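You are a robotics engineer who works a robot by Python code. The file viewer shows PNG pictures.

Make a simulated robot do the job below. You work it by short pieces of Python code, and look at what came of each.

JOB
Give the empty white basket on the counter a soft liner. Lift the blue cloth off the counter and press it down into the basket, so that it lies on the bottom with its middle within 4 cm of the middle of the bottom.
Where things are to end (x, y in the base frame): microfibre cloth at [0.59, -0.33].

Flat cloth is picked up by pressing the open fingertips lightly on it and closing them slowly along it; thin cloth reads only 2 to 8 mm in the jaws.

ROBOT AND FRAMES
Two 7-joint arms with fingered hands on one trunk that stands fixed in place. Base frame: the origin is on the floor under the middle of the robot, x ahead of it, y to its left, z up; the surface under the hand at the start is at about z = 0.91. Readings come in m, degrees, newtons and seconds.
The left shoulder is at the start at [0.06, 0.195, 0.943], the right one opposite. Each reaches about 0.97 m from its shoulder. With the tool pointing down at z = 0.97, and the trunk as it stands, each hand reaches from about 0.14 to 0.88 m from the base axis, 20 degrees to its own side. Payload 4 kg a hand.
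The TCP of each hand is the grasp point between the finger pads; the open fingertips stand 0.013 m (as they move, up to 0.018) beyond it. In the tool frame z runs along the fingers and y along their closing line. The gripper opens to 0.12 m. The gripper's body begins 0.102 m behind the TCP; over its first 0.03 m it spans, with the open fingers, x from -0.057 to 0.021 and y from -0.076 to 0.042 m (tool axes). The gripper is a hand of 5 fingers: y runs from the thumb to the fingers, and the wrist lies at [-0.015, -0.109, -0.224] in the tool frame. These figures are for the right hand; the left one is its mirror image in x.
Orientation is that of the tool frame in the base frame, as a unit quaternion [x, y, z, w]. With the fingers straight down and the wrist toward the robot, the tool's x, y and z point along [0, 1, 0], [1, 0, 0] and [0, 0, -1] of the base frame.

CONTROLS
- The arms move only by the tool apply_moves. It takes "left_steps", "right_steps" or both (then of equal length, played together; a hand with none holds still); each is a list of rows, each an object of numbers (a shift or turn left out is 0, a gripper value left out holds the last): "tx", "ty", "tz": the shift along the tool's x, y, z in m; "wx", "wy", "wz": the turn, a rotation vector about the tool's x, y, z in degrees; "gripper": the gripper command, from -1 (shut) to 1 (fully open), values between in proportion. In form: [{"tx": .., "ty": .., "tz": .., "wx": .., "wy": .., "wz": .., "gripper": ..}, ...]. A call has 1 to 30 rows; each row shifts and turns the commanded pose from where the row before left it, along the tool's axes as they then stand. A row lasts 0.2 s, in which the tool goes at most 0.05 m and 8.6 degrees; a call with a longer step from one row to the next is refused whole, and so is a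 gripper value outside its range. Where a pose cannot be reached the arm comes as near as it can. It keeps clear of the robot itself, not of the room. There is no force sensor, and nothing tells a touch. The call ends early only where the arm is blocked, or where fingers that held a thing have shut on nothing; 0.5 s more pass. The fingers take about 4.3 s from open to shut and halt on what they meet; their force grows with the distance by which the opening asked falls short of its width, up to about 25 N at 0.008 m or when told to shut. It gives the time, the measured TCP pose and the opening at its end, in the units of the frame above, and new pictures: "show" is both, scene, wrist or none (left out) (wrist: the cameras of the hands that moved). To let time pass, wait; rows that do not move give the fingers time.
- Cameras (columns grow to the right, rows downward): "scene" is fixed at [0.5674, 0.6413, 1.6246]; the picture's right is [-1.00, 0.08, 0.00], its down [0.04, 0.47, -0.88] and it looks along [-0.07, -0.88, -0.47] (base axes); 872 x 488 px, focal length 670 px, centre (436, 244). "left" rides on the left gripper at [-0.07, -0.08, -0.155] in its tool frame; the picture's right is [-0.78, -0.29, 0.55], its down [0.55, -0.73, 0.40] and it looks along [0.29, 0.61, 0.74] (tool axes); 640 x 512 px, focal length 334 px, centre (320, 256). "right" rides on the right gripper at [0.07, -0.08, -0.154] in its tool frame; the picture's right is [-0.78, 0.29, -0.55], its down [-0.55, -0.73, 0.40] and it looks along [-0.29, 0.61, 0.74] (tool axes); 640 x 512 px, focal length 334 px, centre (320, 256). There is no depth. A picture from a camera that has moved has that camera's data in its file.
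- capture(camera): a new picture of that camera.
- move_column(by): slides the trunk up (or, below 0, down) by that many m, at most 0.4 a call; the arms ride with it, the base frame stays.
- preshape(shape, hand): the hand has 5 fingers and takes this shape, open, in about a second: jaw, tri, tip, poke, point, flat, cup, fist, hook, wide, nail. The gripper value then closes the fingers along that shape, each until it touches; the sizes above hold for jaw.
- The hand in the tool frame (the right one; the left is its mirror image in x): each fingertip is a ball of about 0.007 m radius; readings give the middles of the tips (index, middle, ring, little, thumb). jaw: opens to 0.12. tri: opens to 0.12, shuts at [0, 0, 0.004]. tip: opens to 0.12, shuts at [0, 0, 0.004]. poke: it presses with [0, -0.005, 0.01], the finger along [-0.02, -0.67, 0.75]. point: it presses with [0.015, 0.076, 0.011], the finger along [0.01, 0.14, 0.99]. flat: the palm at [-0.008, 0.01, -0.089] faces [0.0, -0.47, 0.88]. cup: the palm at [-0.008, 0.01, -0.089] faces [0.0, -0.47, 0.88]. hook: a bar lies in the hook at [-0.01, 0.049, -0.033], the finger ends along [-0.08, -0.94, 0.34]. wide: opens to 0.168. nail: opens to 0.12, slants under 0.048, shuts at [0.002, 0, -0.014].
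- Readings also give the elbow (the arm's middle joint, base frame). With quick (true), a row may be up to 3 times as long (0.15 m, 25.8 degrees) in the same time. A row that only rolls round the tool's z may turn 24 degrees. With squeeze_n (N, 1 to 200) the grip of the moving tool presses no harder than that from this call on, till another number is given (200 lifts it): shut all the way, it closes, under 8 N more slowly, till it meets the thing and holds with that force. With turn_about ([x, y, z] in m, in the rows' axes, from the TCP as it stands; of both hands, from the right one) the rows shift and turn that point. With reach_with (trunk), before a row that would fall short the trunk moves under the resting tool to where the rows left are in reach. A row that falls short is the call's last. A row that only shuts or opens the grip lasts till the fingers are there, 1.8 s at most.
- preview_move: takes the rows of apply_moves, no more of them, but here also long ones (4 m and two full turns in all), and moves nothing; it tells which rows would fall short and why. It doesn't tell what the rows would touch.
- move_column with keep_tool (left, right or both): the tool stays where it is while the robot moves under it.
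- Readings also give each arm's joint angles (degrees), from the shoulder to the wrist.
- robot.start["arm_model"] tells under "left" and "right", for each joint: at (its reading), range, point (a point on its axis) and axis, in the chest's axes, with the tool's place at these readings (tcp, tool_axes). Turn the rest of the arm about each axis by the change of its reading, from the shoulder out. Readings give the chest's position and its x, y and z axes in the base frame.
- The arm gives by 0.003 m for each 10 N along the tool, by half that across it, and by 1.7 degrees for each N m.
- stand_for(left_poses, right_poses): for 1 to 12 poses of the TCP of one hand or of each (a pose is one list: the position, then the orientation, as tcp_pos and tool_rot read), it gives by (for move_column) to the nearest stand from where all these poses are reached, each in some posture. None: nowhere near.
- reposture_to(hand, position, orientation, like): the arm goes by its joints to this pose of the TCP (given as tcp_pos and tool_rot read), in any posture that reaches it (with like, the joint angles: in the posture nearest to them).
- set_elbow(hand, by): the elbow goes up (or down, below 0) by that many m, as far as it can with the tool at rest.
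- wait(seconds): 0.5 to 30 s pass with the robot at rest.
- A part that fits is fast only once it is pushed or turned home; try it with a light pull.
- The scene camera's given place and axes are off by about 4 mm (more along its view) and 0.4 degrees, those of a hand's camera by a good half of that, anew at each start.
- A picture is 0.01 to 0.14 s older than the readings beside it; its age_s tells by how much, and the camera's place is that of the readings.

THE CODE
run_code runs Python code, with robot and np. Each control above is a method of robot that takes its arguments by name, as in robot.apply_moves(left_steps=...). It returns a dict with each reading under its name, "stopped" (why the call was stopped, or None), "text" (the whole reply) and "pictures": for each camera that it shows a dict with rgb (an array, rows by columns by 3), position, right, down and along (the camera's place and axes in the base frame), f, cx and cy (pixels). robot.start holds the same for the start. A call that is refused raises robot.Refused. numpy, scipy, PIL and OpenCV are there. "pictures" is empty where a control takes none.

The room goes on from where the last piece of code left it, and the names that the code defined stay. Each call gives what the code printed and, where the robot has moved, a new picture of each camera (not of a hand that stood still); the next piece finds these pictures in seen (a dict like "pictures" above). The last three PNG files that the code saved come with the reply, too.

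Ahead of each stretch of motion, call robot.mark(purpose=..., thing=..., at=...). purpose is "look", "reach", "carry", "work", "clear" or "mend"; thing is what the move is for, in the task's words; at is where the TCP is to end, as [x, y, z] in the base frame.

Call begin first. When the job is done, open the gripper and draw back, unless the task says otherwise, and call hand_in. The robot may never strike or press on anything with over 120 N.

Request:
begin()

```text
The code runs in /workdir/runs/start0.
t: 0.0
left_tcp_pos: [0.569, -0.059, 1.1008]
left_tool_rot: [0.708, 0.707, 0.001, 0.0]
left_finger_gap: 0.1194
left_shape: jaw
left_fingertips: [[-0.0058, 0.0669, 0.0052], [0.0109, 0.0671, 0.0052], [0.0287, 0.0681, -0.0008], [0.0426, 0.0692, -0.0171], [0.0, -0.0664, 0.0021]]
left_joint angles: [-84.7, 40.9, -63.1, 77.6, 0.7, 57.5, 29.2]
left_elbow: [0.1162, 0.0571, 1.2636]
right_tcp_pos: [0.455, -0.5026, 1.1369]
right_tool_rot: [0.707, 0.707, 0.0, -0.002]
right_finger_gap: 0.1195
right_shape: jaw
right_fingertips: [[0.0056, 0.0673, 0.0057], [-0.0113, 0.067, 0.0051], [-0.0271, 0.0678, 0.0], [-0.043, 0.0686, -0.019], [-0.0002, -0.0673, 0.0019]]
right_joint angles: [35.5, -6.6, 15.2, 78.0, -1.6, 67.2, -26.4]
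right_elbow: [0.0623, -0.307, 1.278]
trunk travel left (down, up): [-0.365, 0.225]
chest position: [0.002, -0.0019, 0.9425]
chest axes: [[1.0, 0.0004, -0.0011], [-0.0004, 1.0, 0.0014], [0.0011, -0.0014, 1.0]]
at 0 s; pictures: scene, right, left
```

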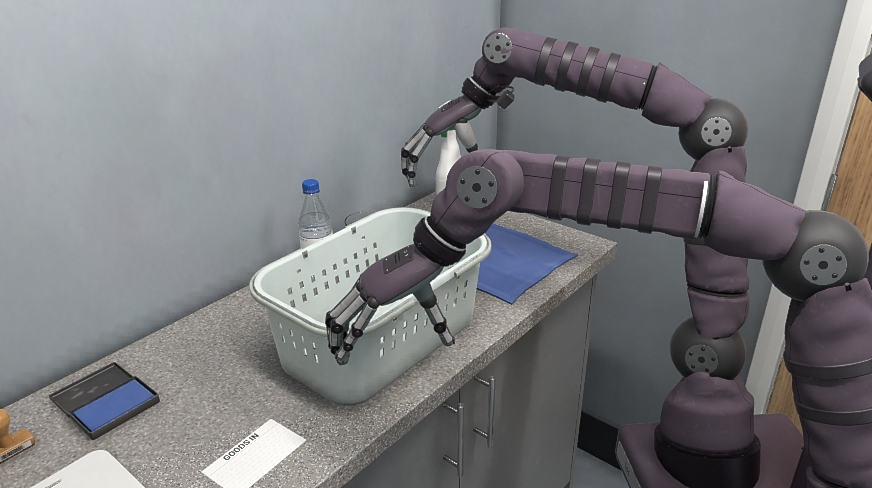

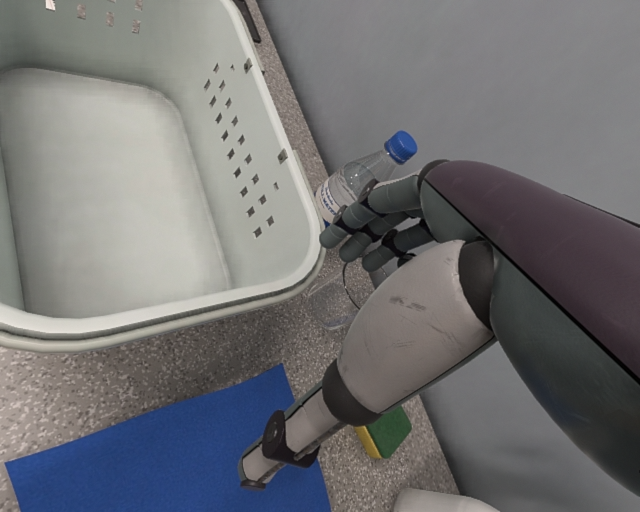

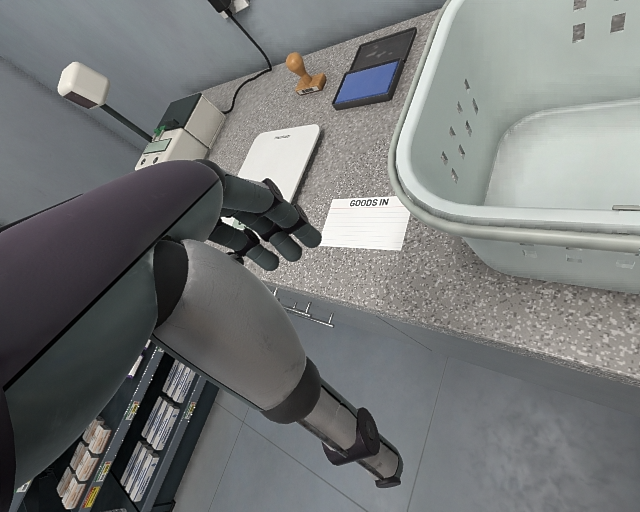

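```python
from PIL import Image
import os
print(robot.start.keys())
P=robot.start['pictures']
for k,v in P.items():
    print(k,{a:(b if a!='rgb' else b.shape) for a,b in v.items()})
    Image.fromarray(v['rgb']).resize((v['rgb'].shape[1]*2,v['rgb'].shape[0]*2),Image.LANCZOS).save(f'{k}0.png')
print(robot.start['arm_model'])
```

```text
dict_keys(['stopped', 'text', 't', 'left_tcp_pos', 'left_tool_rot', 'left_finger_gap', 'left_shape', 'left_fingertips', 'left_joint angles', 'left_elbow', 'right_tcp_pos', 'right_tool_rot', 'right_finger_gap', 'right_shape', 'right_fingertips', 'right_joint angles', 'right_elbow', 'trunk travel left (down, up)', 'chest position', 'chest axes', 'pictures', 'arm_model'])
scene {'position': array([0.5674, 0.6413, 1.6246]), 'right': array([-0.9969,  0.0791,  0.    ]), 'down': array([ 0.0374,  0.4718, -0.8809]), 'along': array([-0.0697, -0.8781, -0.4733]), 'f': 670.4, 'cx': 436.0, 'cy': 244.0, 'age_s': 0.043, 'rgb': (488, 872, 3)}
right {'position': array([ 0.3744, -0.4338,  1.2923]), 'right': array([ 0.2923, -0.7854,  0.5455]), 'down': array([-0.7351, -0.5494, -0.3972]), 'along': array([ 0.6118, -0.285 , -0.738 ]), 'f': 333.8, 'cx': 320.0, 'cy': 256.0, 'age_s': 0.037, 'rgb': (512, 640, 3)}
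left {'position': array([ 0.4881, -0.1305,  1.255 ]), 'right': array([-0.2907, -0.785 , -0.5472]), 'down': array([-0.7345,  0.5495, -0.3982]), 'along': array([ 0.6132,  0.2861, -0.7362]), 'f': 333.8, 'cx': 320.0, 'cy': 256.0, 'age_s': 0.027, 'rgb': (512, 640, 3)}
{'left': {'at': [-84.73, 40.91, -63.11, 77.64, 0.65, 57.47, 29.21], 'range': [[-129.0, 129.0], [-84.0, 118.0], [-147.0, 147.0], [2.0, 147.0], [-164.0, 164.0], [-115.0, 115.0], [-172.0, 172.0]], 'point': [[0.0591, 0.1388, -0.156], [0.0589, 0.196, 0.0001], [0.0652, 0.1588, 0.0988], [0.1144, 0.0589, 0.3221], [0.2122, 0.0021, 0.3598], [0.4567, -0.0403, 0.3827], [0.4989, -0.0405, 0.3269]], 'axis': [[-0.0011, 0.3442, 0.9389], [0.9958, 0.0862, -0.0305], [-0.059, 0.3521, -0.9341], [0.3882, 0.8702, 0.3035], [-0.911, 0.4121, -0.0163], [0.3898, 0.8732, 0.2926], [-0.6036, 0.0023, 0.7973]], 'slides': [False, False, False, False, False, False, False], 'tcp': [0.5658, -0.0559, 0.1593], 'tool_axes': [[0.0007, 1.0, -0.0023], [1.0, -0.0007, 0.0023], [0.0023, -0.0023, -1.0]]}, 'right': {'at': [35.46, -6.62, 15.23, 77.96, -1.56, 67.16, -26.41], 'range': [[-129.0, 129.0], [-84.0, 118.0], [-147.0, 147.0], [2.0, 147.0], [-164.0, 164.0], [-115.0, 115.0], [-172.0, 172.0]], 'point': [[0.0591, -0.1365, -0.1556], [0.0589, -0.1933, 0.0006], [0.0489, -0.2225, 0.1017], [0.0606, -0.3042, 0.3371], [0.1509, -0.3579, 0.3938], [0.3426, -0.5145, 0.4218], [0.3848, -0.5146, 0.3659]], 'axis': [[0.0011, 0.3416, -0.9399], [0.5798, 0.7655, 0.2789], [-0.095, -0.2765, 0.9563], [0.3469, 0.8913, 0.2921], [0.8928, -0.4092, 0.1884], [0.3546, 0.8963, 0.2665], [0.6027, -0.0012, -0.798]], 'slides': [False, False, False, False, False, False, False], 'tcp': [0.4514, -0.4999, 0.1982], 'tool_axes': [[-0.0004, 1.0, -0.0018], [1.0, 0.0004, 0.0011], [0.0011, -0.0018, -1.0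]]}}
at 0 s; pictures: scene0.png, right0.png, left0.png
```

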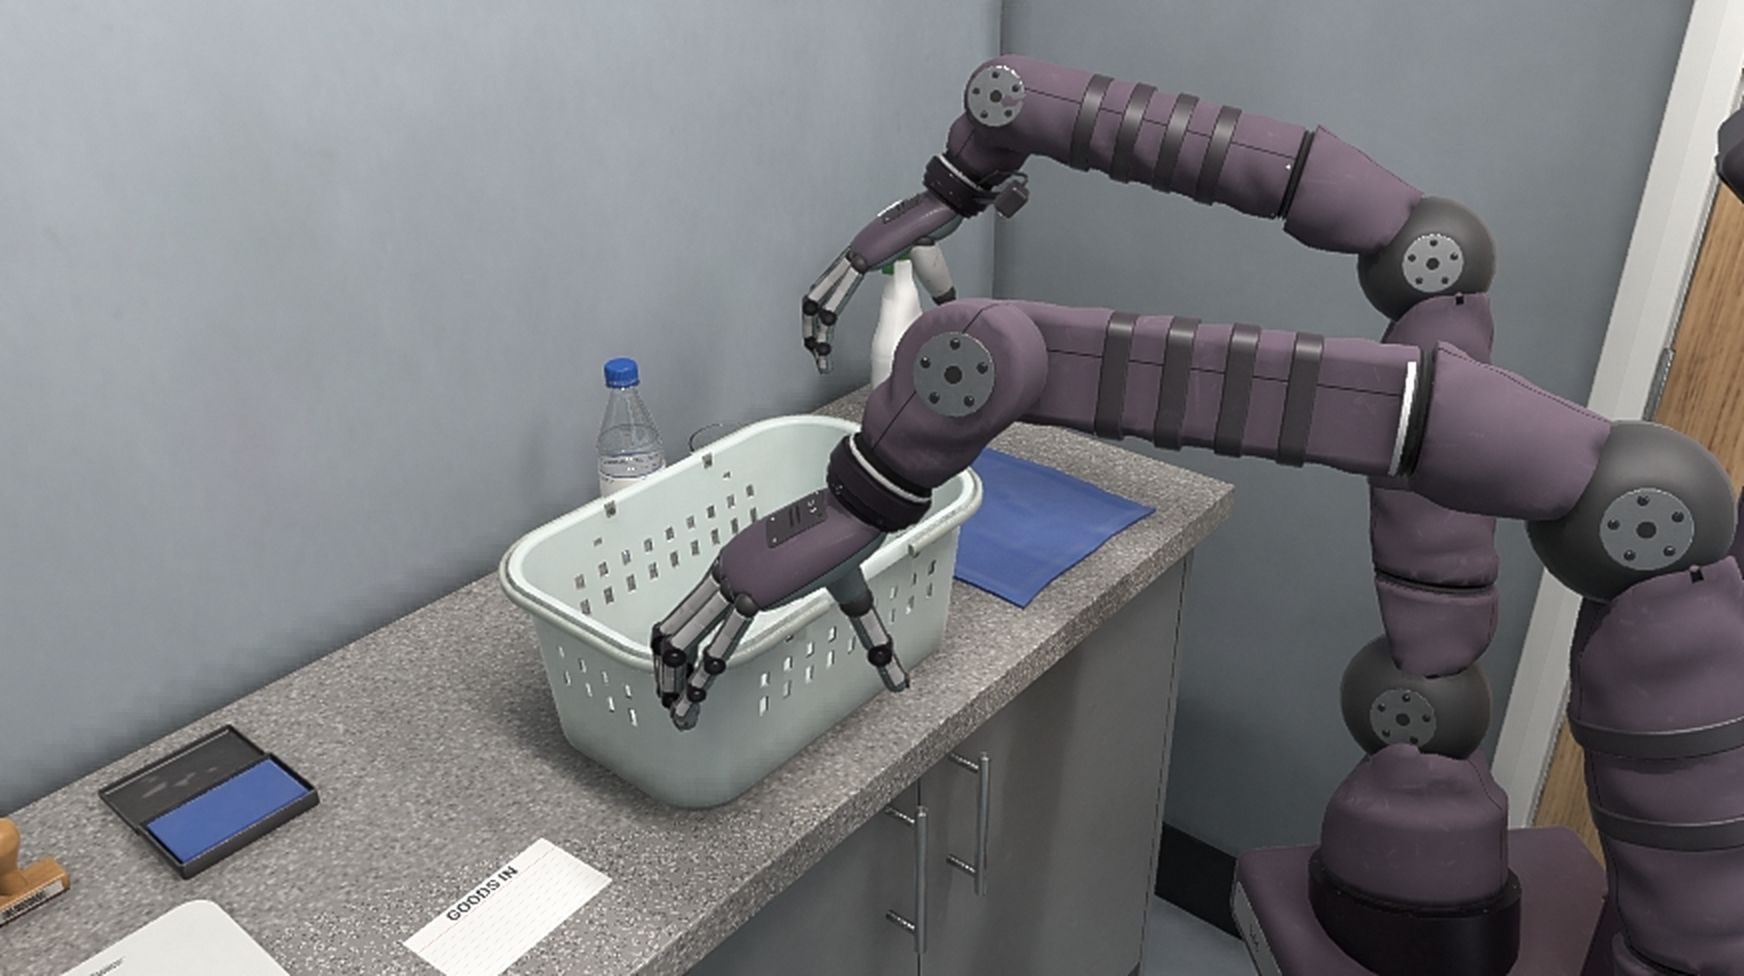

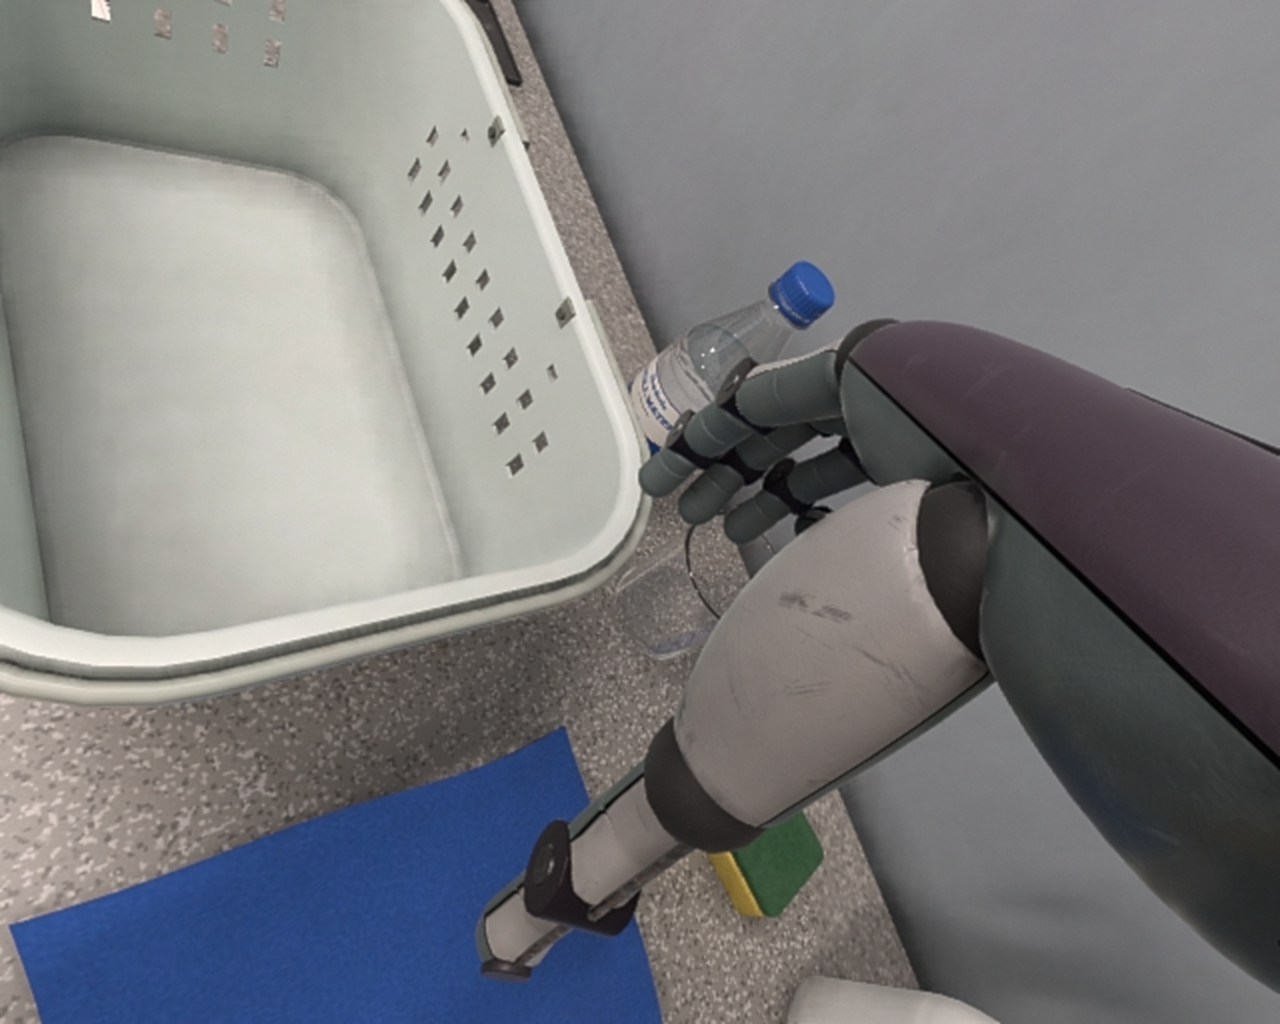

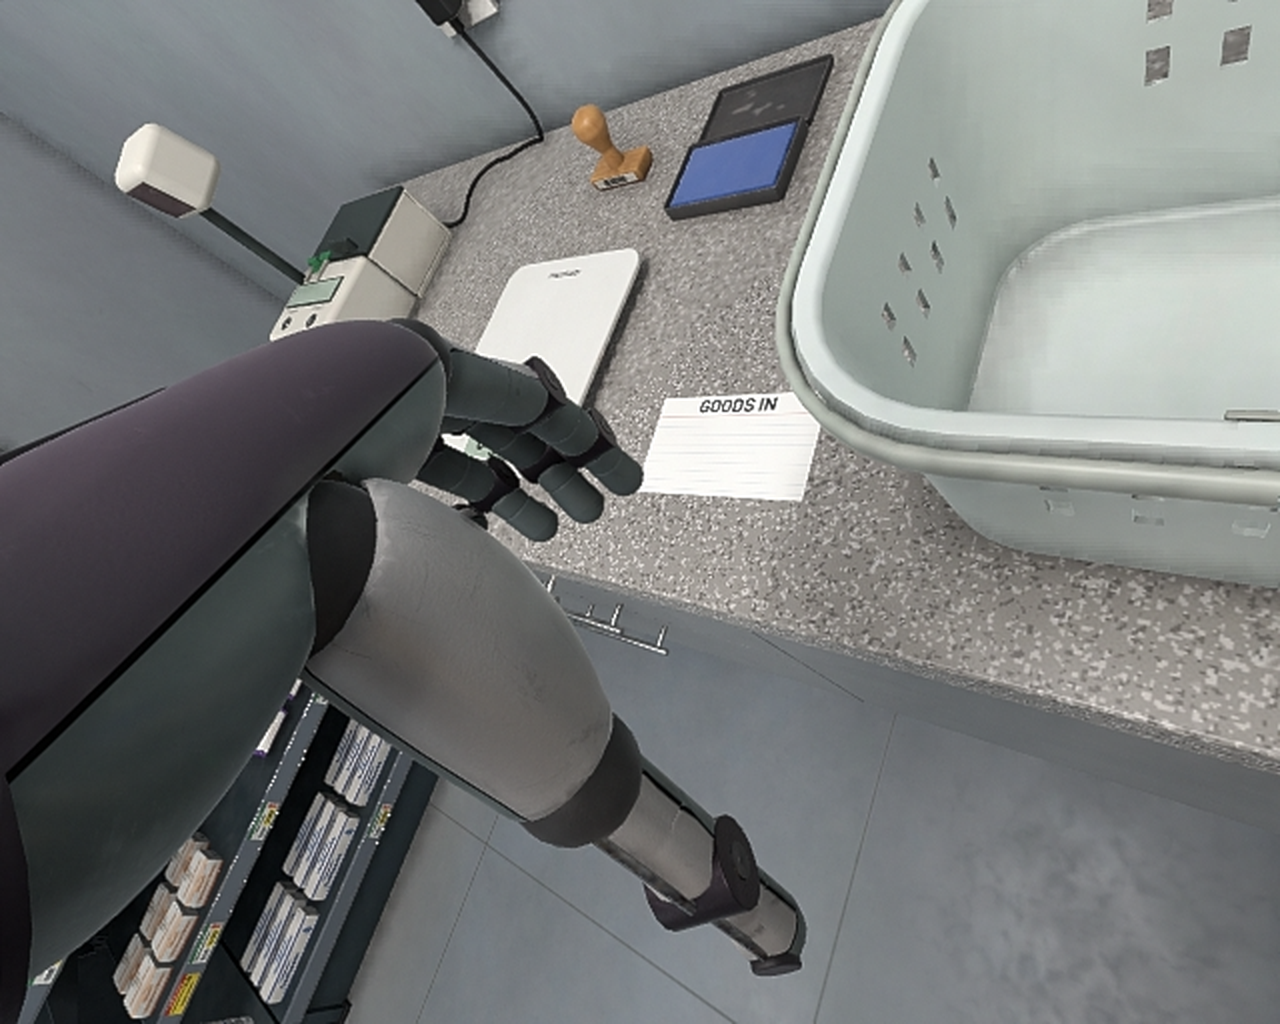

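```python
import cv2
from scipy.spatial.transform import Rotation as R
def ray(c,u,v):
    d=np.array(c['along'])+np.array(c['right'])*(u-c['cx'])/c['f']+np.array(c['down'])*(v-c['cy'])/c['f']
    return np.array(c['position']),d/np.linalg.norm(d)
def onz(c,u,v,z):
    o,d=ray(c,u,v); return o+d*(z-o[2])/d[2]
def proj(c,p):
    d=np.asarray(p)-c['position']; z=d@c['along']
    return np.stack([c['cx']+c['f']*(d@c['right'])/z,c['cy']+c['f']*(d@c['down'])/z],-1)
def tri(*obs):
    A=np.zeros((3,3));b=np.zeros(3)
    for c,u,v in obs:
        o,d=ray(c,u,v);M=np.eye(3)-np.outer(d,d);A+=M;b+=M@o
    p=np.linalg.solve(A,b)
    return p,[np.round(proj(c,p)-[u,v],1) for c,u,v in obs]
S,Rr,L=P['scene'],P['right'],P['left']
np.set_printoptions(precision=4,suppress=True)
print('cloth corner',tri((S,512,302.5),(Rr,5,462.5)))
print('card',tri((S,271,419.5),(L,405,196)),tri((S,305.5,440.5),(L,401,250)),tri((S,201.5,471),(L,333,199)))
for n,(u,v) in dict(a=(512,302.5),b=(577.5,255),c=(494,224)).items(): print(n,onz(S,u,v,0.91))
for n,(u,v) in dict(a=(5,462.5),d=(282.5,364),e=(331,511)).items(): print(n,onz(Rr,u,v,0.91))
print('hinge',tri((S,305,254.5),(Rr,247.5,65.5)),tri((S,354,230),(Rr,282,157)))
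def ortho(c,z,x0=0.1,x1=1.0,y0=-1.0,y1=0.1,s=1000):
    xs=np.linspace(x1,x0,int((x1-x0)*s)+1);ys=np.linspace(y1,y0,int((y1-y0)*s)+1)
    X,Y=np.meshgrid(xs,ys,indexing='ij')
    pts=np.stack([X,Y,np.full_like(X,z)],-1)
    uv=proj(c,pts).astype(np.float32)
    im=cv2.remap(c['rgb'],uv[...,0],uv[...,1],cv2.INTER_LINEAR)
    im[((pts-c['position'])@c['along'])<0]=0
    im=np.ascontiguousarray(im)
    for x in np.arange(np.ceil(x0*10)/10,x1+1e-6,0.1):
        r=int(round((x1-x)*s)); cv2.line(im,(0,r),(im.shape[1],r),(255,255,0),1); cv2.putText(im,f'{x:.1f}',(2,r-2),0,0.4,(255,0,0))
    for y in np.arange(np.ceil(y0*10)/10,y1+1e-6,0.1):
        r=int(round((y1-y)*s)); cv2.line(im,(r,0),(r,im.shape[0]),(255,255,0),1); cv2.putText(im,f'{y:.1f}',(r+2,12),0,0.4,(255,0,0))
    return im
Image.fromarray(ortho(S,0.91)).save('a.png');Image.fromarray(ortho(Rr,0.91)).save('b.png');Image.fromarray(ortho(L,0.91)).save('c.png')
```

```text
cloth corner (array([ 0.3431, -0.4052,  0.9292]), [array([-1.3,  0.1]), array([-3.5,  3.6])])
card (array([ 0.7565, -0.1335,  0.9253]), [array([-2.8, -2.5]), array([1. , 4.5])]) (array([ 0.7027, -0.0954,  0.9146]), [array([-2.5, -1.7]), array([1. , 3.6])]) (array([ 0.8401, -0.0496,  0.915 ]), [array([-2.5, -2.5]), array([0.8, 3.3])])
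a [ 0.3343 -0.4341  0.91  ]
b [ 0.1579 -0.6094  0.91  ]
c [ 0.3163 -0.774   0.91  ]
a [ 0.3441 -0.4041  0.91  ]
d [ 0.515  -0.5881  0.91  ]
e [ 0.3968 -0.7067  0.91  ]
hinge (array([ 0.7105, -0.3643,  1.0727]), [array([-0.3, -0.4]), array([-0.6,  0.5])]) (array([ 0.6295, -0.4443,  1.0742]), [array([0.1, 0.1]), array([ 0.3, -0.2])])
at 0 s; pictures: a.png, b.png, c.png
```

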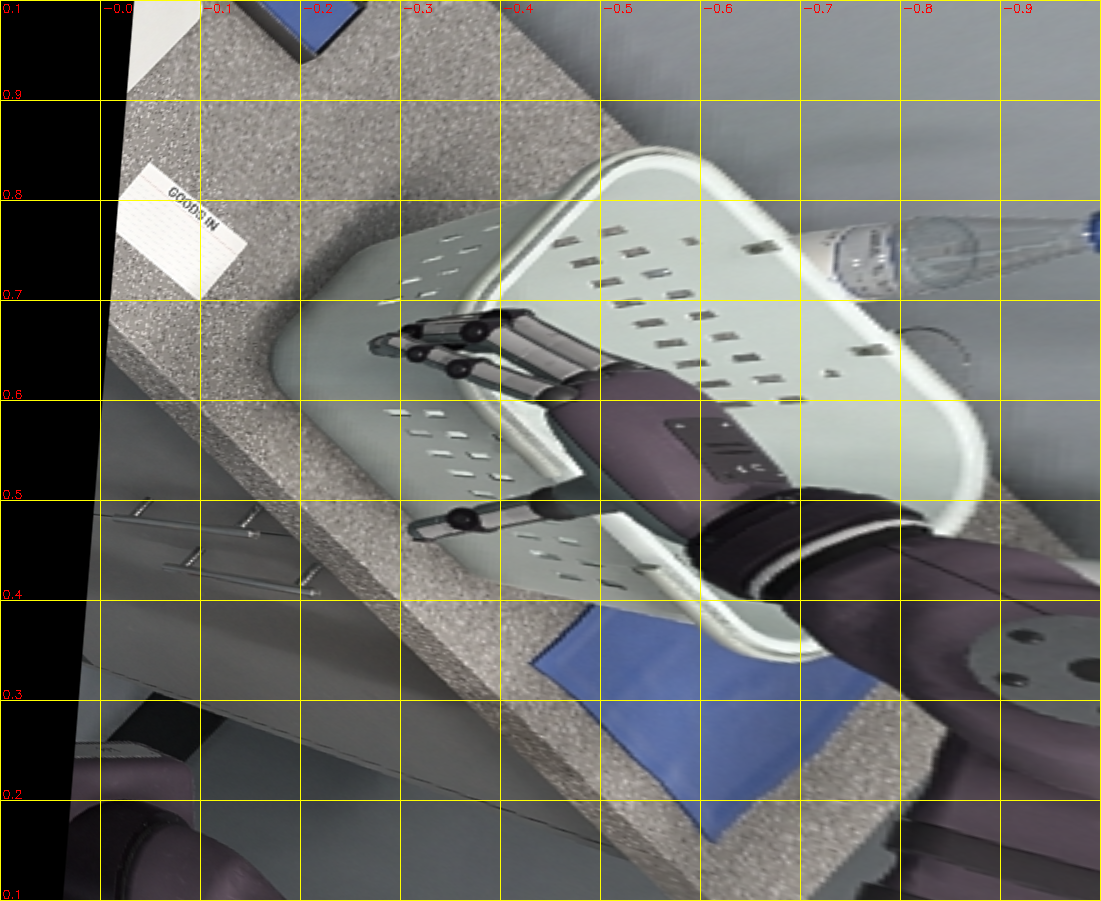

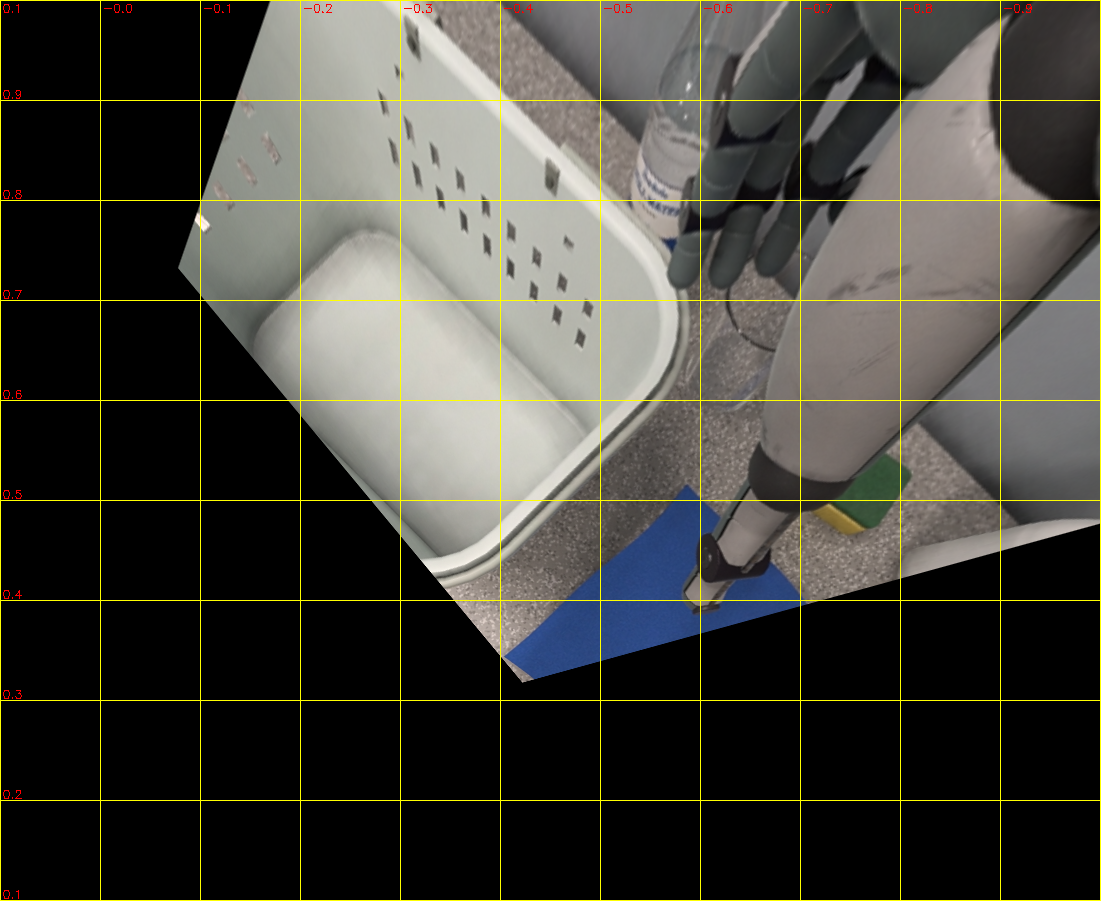

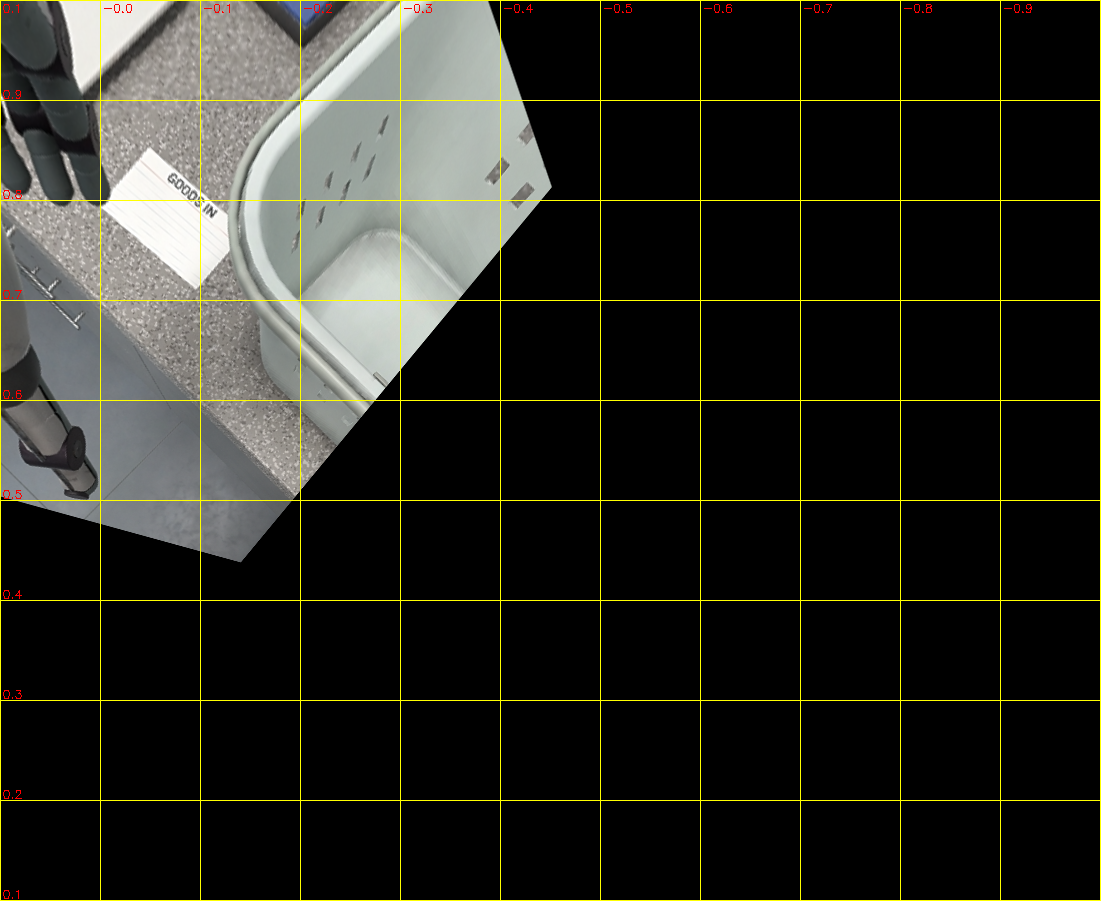

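```python
U=np.array([np.cos(np.radians(45)),np.sin(np.radians(45)),0]);V=np.array([-U[1],U[0],0]);B0=np.array([0.59,-0.33,0])
def orthoB(c,z,u0=-0.3,u1=0.3,v0=-0.2,v1=0.2,s=1500,O=B0,step=0.05,grid=True):
    us=np.linspace(u1,u0,int((u1-u0)*s)+1);vs=np.linspace(v1,v0,int((v1-v0)*s)+1)
    A,Bv=np.meshgrid(us,vs,indexing='ij')
    pts=O+A[...,None]*U+Bv[...,None]*V; pts[...,2]=z
    uv=proj(c,pts).astype(np.float32)
    im=cv2.remap(c['rgb'],uv[...,0],uv[...,1],cv2.INTER_CUBIC)
    im[((pts-c['position'])@c['along'])<0]=0
    im=np.ascontiguousarray(im)
    if grid:
      for x in np.arange(np.ceil(u0/step-1e-6)*step,u1+1e-6,step):
        r=int(round((u1-x)*s)); cv2.line(im,(0,r),(im.shape[1],r),(255,255,0),1); cv2.putText(im,f'{x:.2f}',(2,r-2),0,0.4,(255,0,0))
      for y in np.arange(np.ceil(v0/step-1e-6)*step,v1+1e-6,step):
        r=int(round((v1-y)*s)); cv2.line(im,(r,0),(r,im.shape[0]),(255,255,0),1); cv2.putText(im,f'{y:.2f}',(r+2,12),0,0.4,(255,0,0))
    return im
Image.fromarray(np.hstack([orthoB(c,1.083) for c in (S,Rr,L)])).save('a.png')
Image.fromarray(np.hstack([orthoB(c,0.915) for c in (S,Rr,L)])).save('b.png')
Image.fromarray(np.hstack([orthoB(c,0.914,u0=-0.55,u1=-0.15) for c in (S,Rr)])).save('c.png')
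```

```text
at 0 s; pictures: a.png, b.png, c.png
```

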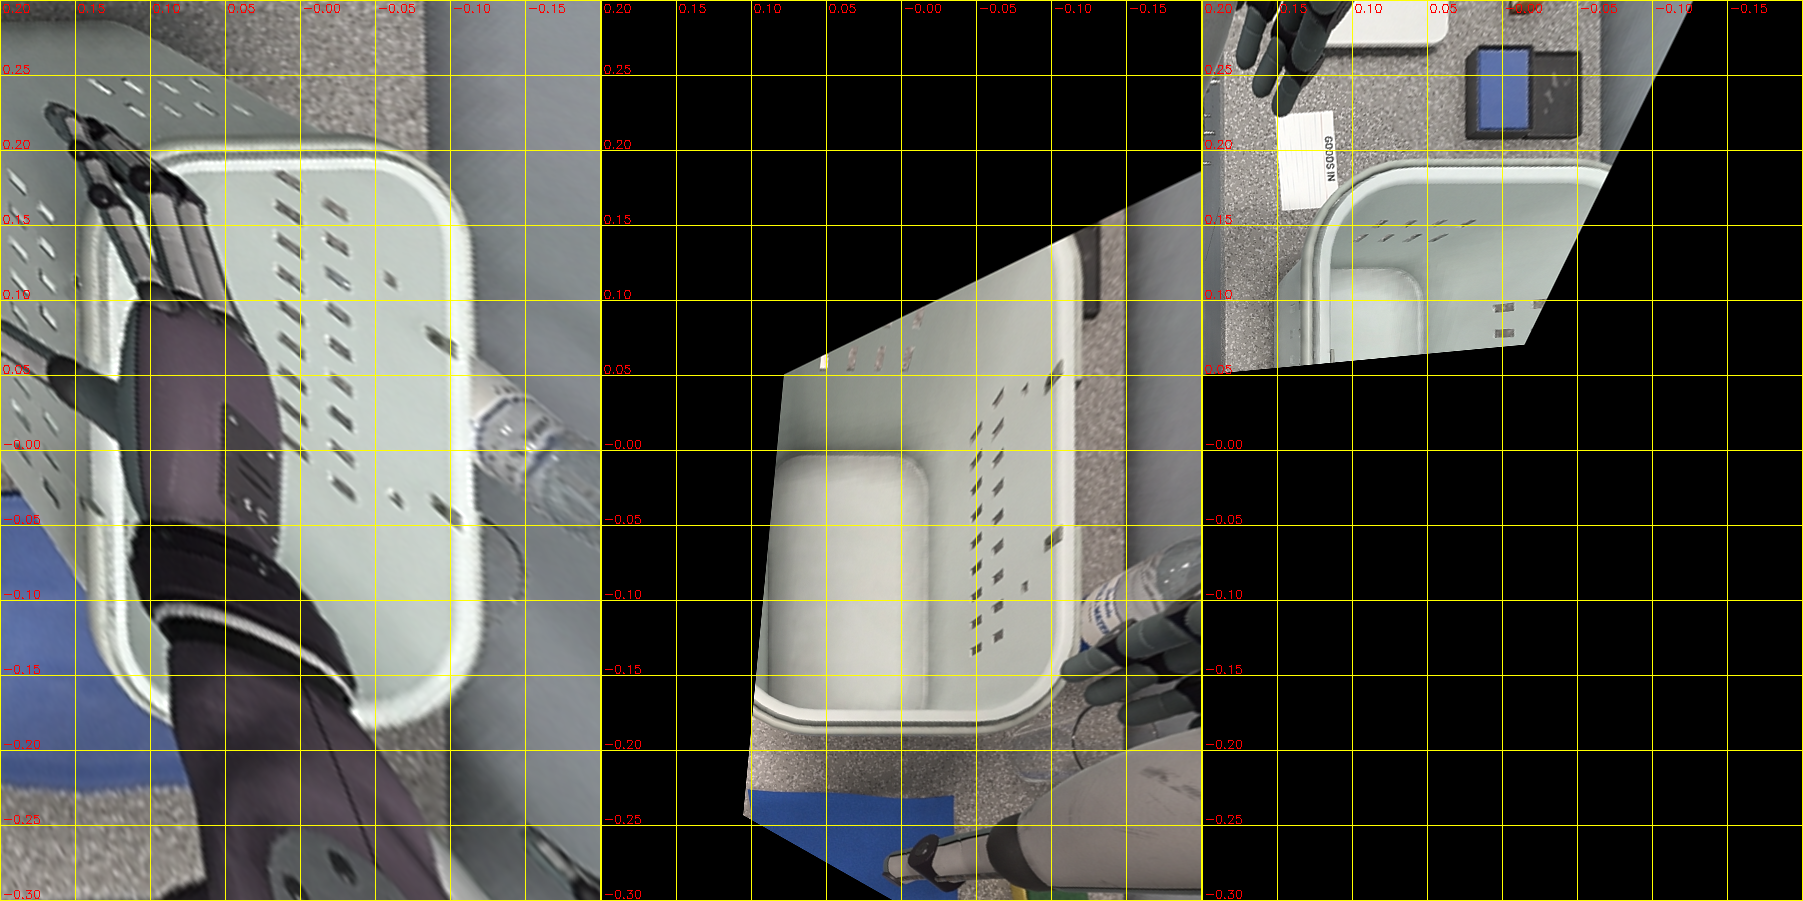

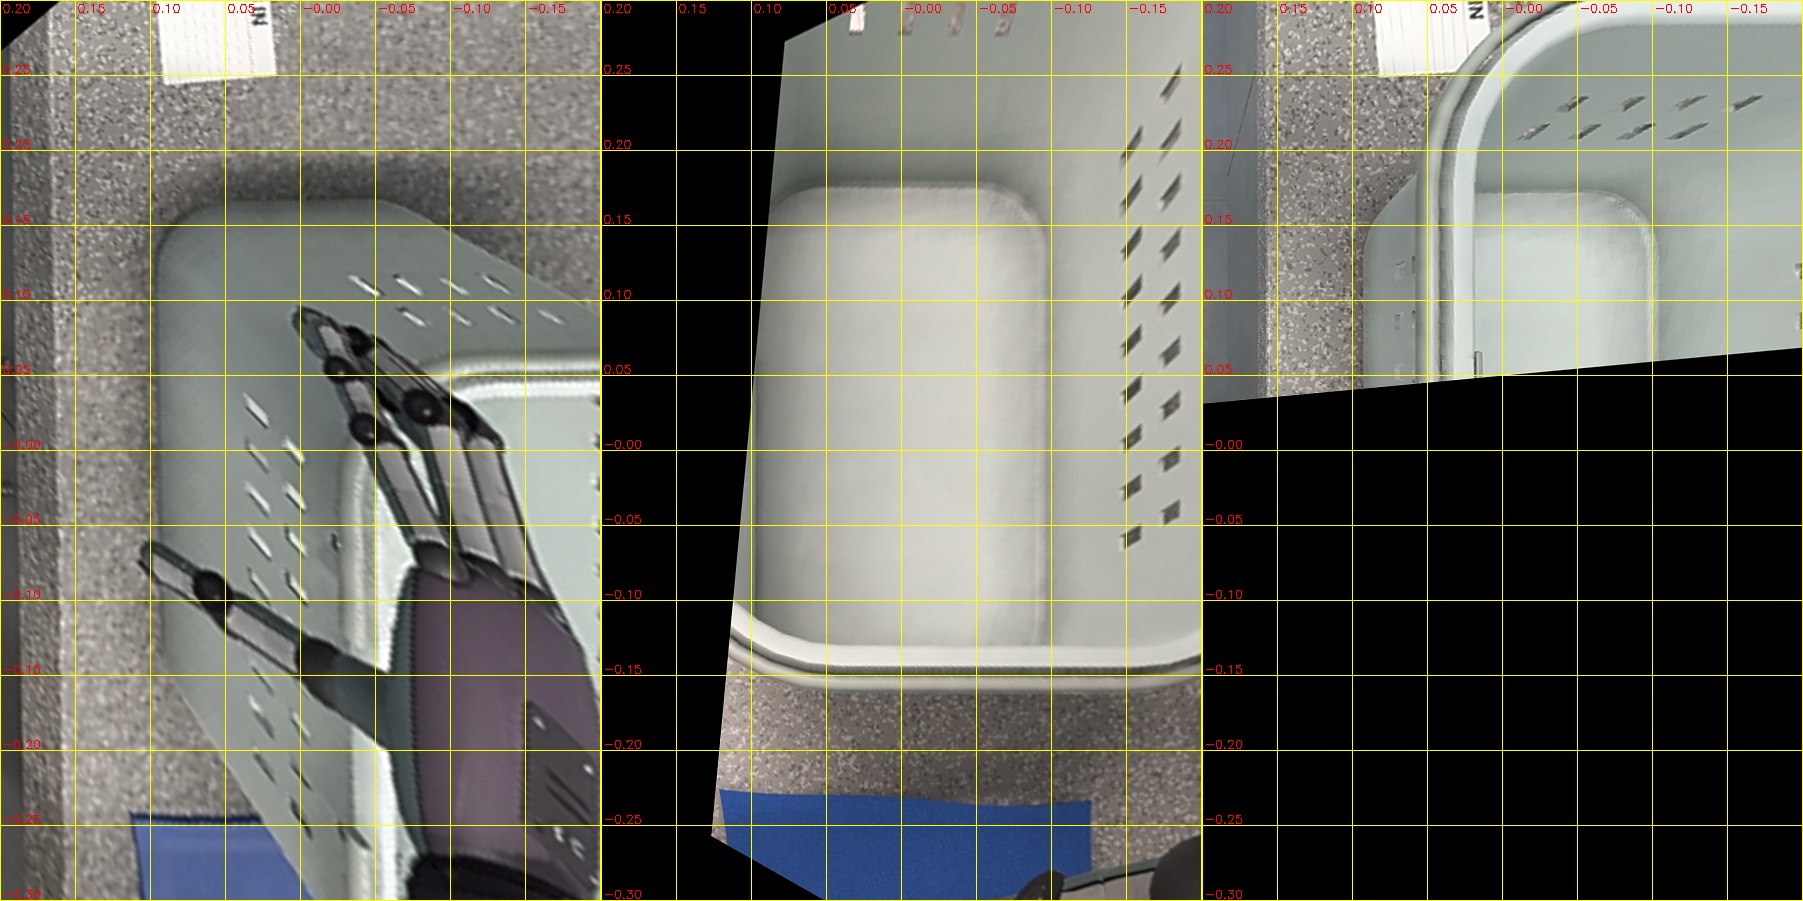

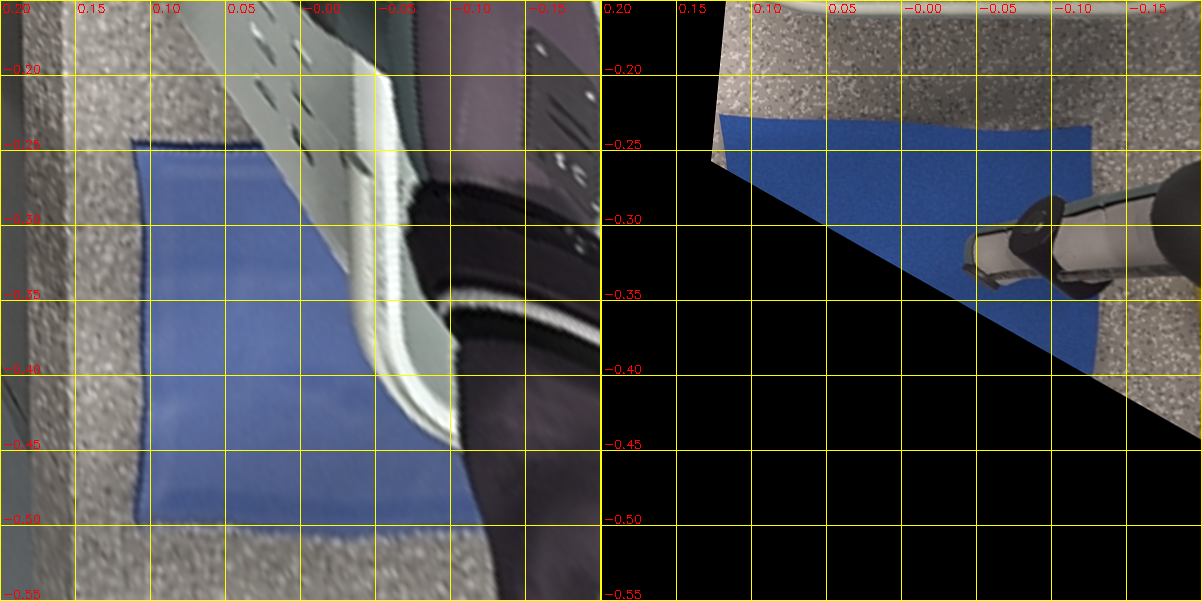

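```python
def W(u,v,z): p=B0+u*U+v*V; return np.array([p[0],p[1],z])
def UV(p): d=np.asarray(p)-B0; return np.array([d@U,d@V,p[2]])
R0=R.from_matrix(np.array([[0,1,0],[1,0,0],[0,0,-1]]).T)
def ori(yaw,pitch=0,roll=0):
    # pitch>0: wrist comes forward over the TCP; roll>0: wrist goes to tool -x
    return R.from_euler('z',yaw,degrees=True)*R0*R.from_euler('x',pitch,degrees=True)*R.from_euler('y',roll,degrees=True)
print('wrist',ori(0,20,0).apply([-0.015,-0.109,-0.224]),ori(0,0,10).apply([-0.015,-0.109,-0.224]))
print('end wall',UV(onz(S,600,455,0)),UV(onz(S,580,447,0)),'counter end',UV(onz(S,617,243,0.91)))
print('spray',UV(onz(Rr,397,505,0.92)),'glass',UV(onz(Rr,330,305,0.92)),'bottle cap',UV(tri((S,310.5,185),(Rr,402,146))[0]))
cmd={'p':np.array(robot.start['right_tcp_pos']),'r':R.from_quat(robot.start['right_tool_rot'])}
def rows_for(poses,start=None):
    p,r=(cmd['p'],cmd['r']) if start is None else start
    rows=[]
    for q,s,g in poses:
        t=r.inv().apply(q-p);w=(r.inv()*s).as_rotvec(degrees=True)
        row=dict(tx=float(t[0]),ty=float(t[1]),tz=float(t[2]),wx=float(w[0]),wy=float(w[1]),wz=float(w[2]))
        if g is not None: row['gripper']=float(g)
        rows.append(row);p,r=q,s
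    return rows
plan=[(W(-0.295,-0.005,1.02),ori(45),0.1),(W(-0.295,-0.005,0.925),ori(45),None),(W(-0.295,-0.005,1.32),ori(45),None),(W(-0.08,-0.005,1.32),ori(45),None),(W(-0.08,-0.005,1.12),ori(45),None),(W(0.065,-0.005,0.935),ori(45),None),(W(-0.03,-0.005,0.935),ori(45,15),None)]
pv=robot.preview_move(right_steps=rows_for(plan));print(pv['text'])
```

```text
wrist [-0.0258 -0.015   0.2478] [-0.109  -0.0537  0.218 ]
end wall [-0.8782  0.0776  0.    ] [-0.8671  0.0109  0.    ] counter end [-0.61    0.1477  0.91  ]
spray [-0.4418 -0.2127  0.92  ] glass [-0.1842 -0.2253  0.92  ] bottle cap [-0.0645 -0.2354  1.1219]
right hand would fall short: row 3, 4, 5 (row 3: joint 6 at its end (1 is at the shoulder); short by 0.121 m and 0.0 degrees; another posture of the arm reaches the last pose; with reach_with the robot looks for a place from which the rows are in reach)
right fingertips at the last pose, as now bent (base frame): [[0.611, -0.306, 0.915], [0.623, -0.318, 0.915], [0.637, -0.328, 0.92], [0.652, -0.335, 0.937], [0.525, -0.401, 0.953]]
at 0 s; pictures: scene
```

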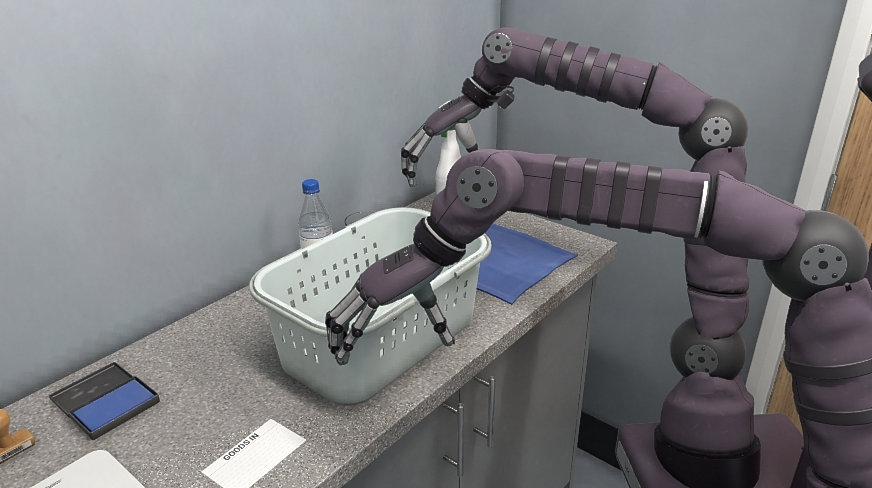

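```python
for yaw,pitch,roll in [(45,-20,0),(45,-35,0),(45,-50,0),(45,20,0),(45,0,-15),(45,0,-25),(35,-20,-10),(30,-25,0),(45,-20,-15),(40,-20,-20)]:
    o=ori(yaw,pitch,roll)
    plan=[(W(-0.295,-0.005,1.02),ori(45),0.1),(W(-0.295,-0.005,0.925),ori(45),None),(W(-0.31,-0.005,1.1),ori(45),None),(W(-0.295,-0.005,1.31),o,None),(W(-0.08,-0.005,1.31),o,None),(W(-0.06,-0.005,1.12),ori(45),None),(W(0.065,-0.005,0.935),ori(45,0,5),None)]
    pv=robot.preview_move(right_steps=rows_for(plan));print(yaw,pitch,roll,pv['text'].split('\n')[0])
plan=[(W(-0.295,-0.005,0.925),ori(45),None),(W(-0.295,-0.005,1.31),ori(45),None),(W(-0.08,-0.005,1.31),ori(45),None),(W(-0.08,-0.005,1.12),ori(45),None),(W(0.065,-0.005,0.935),ori(45),None)]
print(robot.stand_for(right_poses=[list(map(float,p))+list(map(float,r.as_quat())) for p,r,g in plan]))
print(pv.keys())
```

```text
45 -20 0 right hand would fall short: row 4, 5 (row 4: joint 6 at its end (1 is at the shoulder); short by 0.091 m and 9.0 degrees; another posture of the arm reaches the last pose; with reach_with the robot looks for a place from which the rows are in reach)
45 -35 0 right hand would fall short: row 4 (row 4: joint 6 at its end (1 is at the shoulder); short by 0.032 m and 5.0 degrees; another posture of the arm reaches the last pose; with reach_with the robot looks for a place from which the rows are in reach)
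45 -50 0 every row is in reach
45 20 0 right hand would fall short: row 4, 5, 6 (row 4: joint 6 at its end (1 is at the shoulder); short by 0.122 m and 12.0 degrees; another posture of the arm reaches the last pose; with reach_with the robot looks for a place from which the rows are in reach)
45 0 -15 right hand would fall short: row 4, 5, 6 (row 4: joint 6 at its end (1 is at the shoulder); short by 0.043 m and 2.0 degrees; another posture of the arm reaches the last pose; with reach_with the robot looks for a place from which the rows are in reach)
45 0 -25 every row is in reach
35 -20 -10 every row is in reach
30 -25 0 every row is in reach
45 -20 -15 every row is in reach
40 -20 -20 every row is in reach
{'stopped': None, 'text': 'by: 0.2', 'by': 0.2, 'pictures': {}}
dict_keys(['stopped', 'text', 'every row is in reach', 'right fingertips at the last pose, as now bent (base frame)', 'pictures'])
at 0 s; pictures: scene
```

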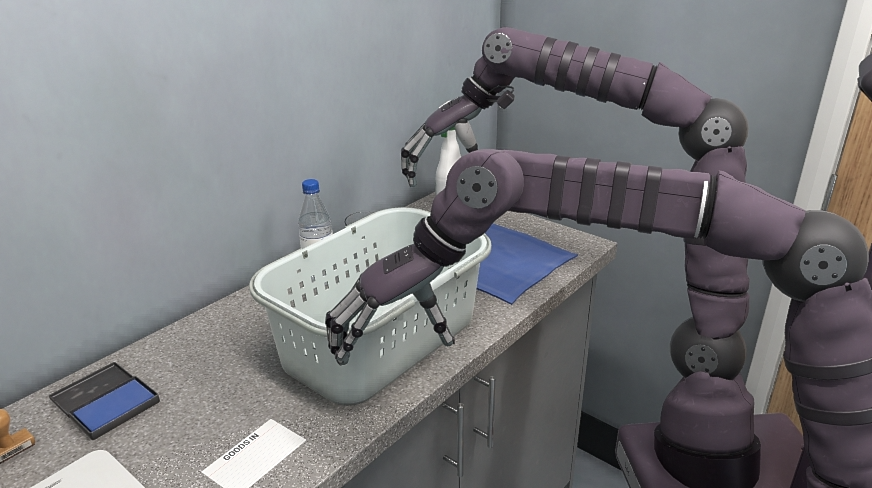

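```python
from scipy.spatial.transform import Slerp
from scipy.special import comb
def ease(s): return 0.5-0.5*np.cos(np.pi*np.clip(s,0,1))
def bez(pts,s):
    n=len(pts)-1; return sum(comb(n,i)*s**i*(1-s)**(n-i)*np.asarray(p,float) for i,p in enumerate(pts))
def show(r):
    print('t',r['t'],'stopped',r['stopped'])
    p=np.array(r['right_tcp_pos']);q=R.from_quat(r['right_tool_rot'])
    print('tcp',p,'uv',UV(p),'cmd',UV(cmd['p']),'rot err',(cmd['r'].inv()*q).as_rotvec(degrees=True),'gap',r['right_finger_gap'])
    print('tips',r['right_fingertips']);print('joints',r['right_joint angles'],'elbow',r['right_elbow'],'chest',r['chest position'])
def go(poses,**kw):
    r=robot.apply_moves(right_steps=rows_for(poses),**kw)
    cmd['p'],cmd['r']=poses[-1][0],poses[-1][1]
    show(r);return r
def G(gap): return gap/0.06-1
a=cmd['p'].copy();b=W(-0.297,-0.005,0.975)
sl=Slerp([0,1],R.concatenate([cmd['r'],ori(45)]))
n=12
poses=[]
for i in range(1,n+1):
    s=ease(i/n)
    poses.append((bez([a,W(-0.305,-0.01,1.14),W(-0.305,-0.005,1.09),b],s),sl(min(1,s*1.05)),G(0.12-0.052*min(1,i/10))))
for p,r,g in poses: print(UV(p),UV(p+r.apply([-0.03,0.087-(1-g)*0.02,0.0])))
robot.mark(purpose='reach',thing='blue cloth',at=[float(x) for x in W(-0.297,-0.005,0.925)])
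r1=go(poses,show='both')
```

```text
[-0.2219 -0.0257  1.137 ] [-0.1817 -0.1067  1.1367]
[-0.2339 -0.0234  1.1368] [-0.1917 -0.1015  1.1365]
[-0.2506 -0.02    1.1348] [-0.2047 -0.0941  1.1345]
[-0.268  -0.0162  1.1291] [-0.2174 -0.0851  1.1289]
[-0.2828 -0.0126  1.1179] [-0.2271 -0.0754  1.1177]
[-0.2931 -0.0096  1.1002] [-0.2327 -0.0654  1.1001]
[-0.2986 -0.0074  1.0767] [-0.2342 -0.056   1.0766]
[-0.3003 -0.006   1.0492] [-0.2331 -0.0478  1.0492]
[-0.2998 -0.0053  1.0214] [-0.231  -0.0411  1.0214]
[-0.2985 -0.0051  0.9972] [-0.2293 -0.0362  0.9972]
[-0.2974 -0.005   0.9808] [-0.2277 -0.035   0.9808]
[-0.297 -0.005  0.975] [-0.2273 -0.035   0.975 ]
t 3.9 stopped None
tcp [ 0.3825 -0.5433  0.9763] uv [-0.2976 -0.0041  0.9763] cmd [-0.297 -0.005  0.975] rot err [-0.1497 -0.062   0.0282] gap 0.0673
tips [[0.0062, 0.0414, 0.005], [-0.0106, 0.0408, 0.0038], [-0.0274, 0.0413, -0.0003], [-0.0417, 0.045, -0.0159], [-0.0008, -0.0407, 0.0035]]
joints [40.2, 2.3, -3.0, 83.0, 23.1, 81.3, -93.7] elbow [0.0995, -0.3478, 1.2576] chest [0.002, -0.0021, 0.9425]
at 4 s; pictures: scene, right
```

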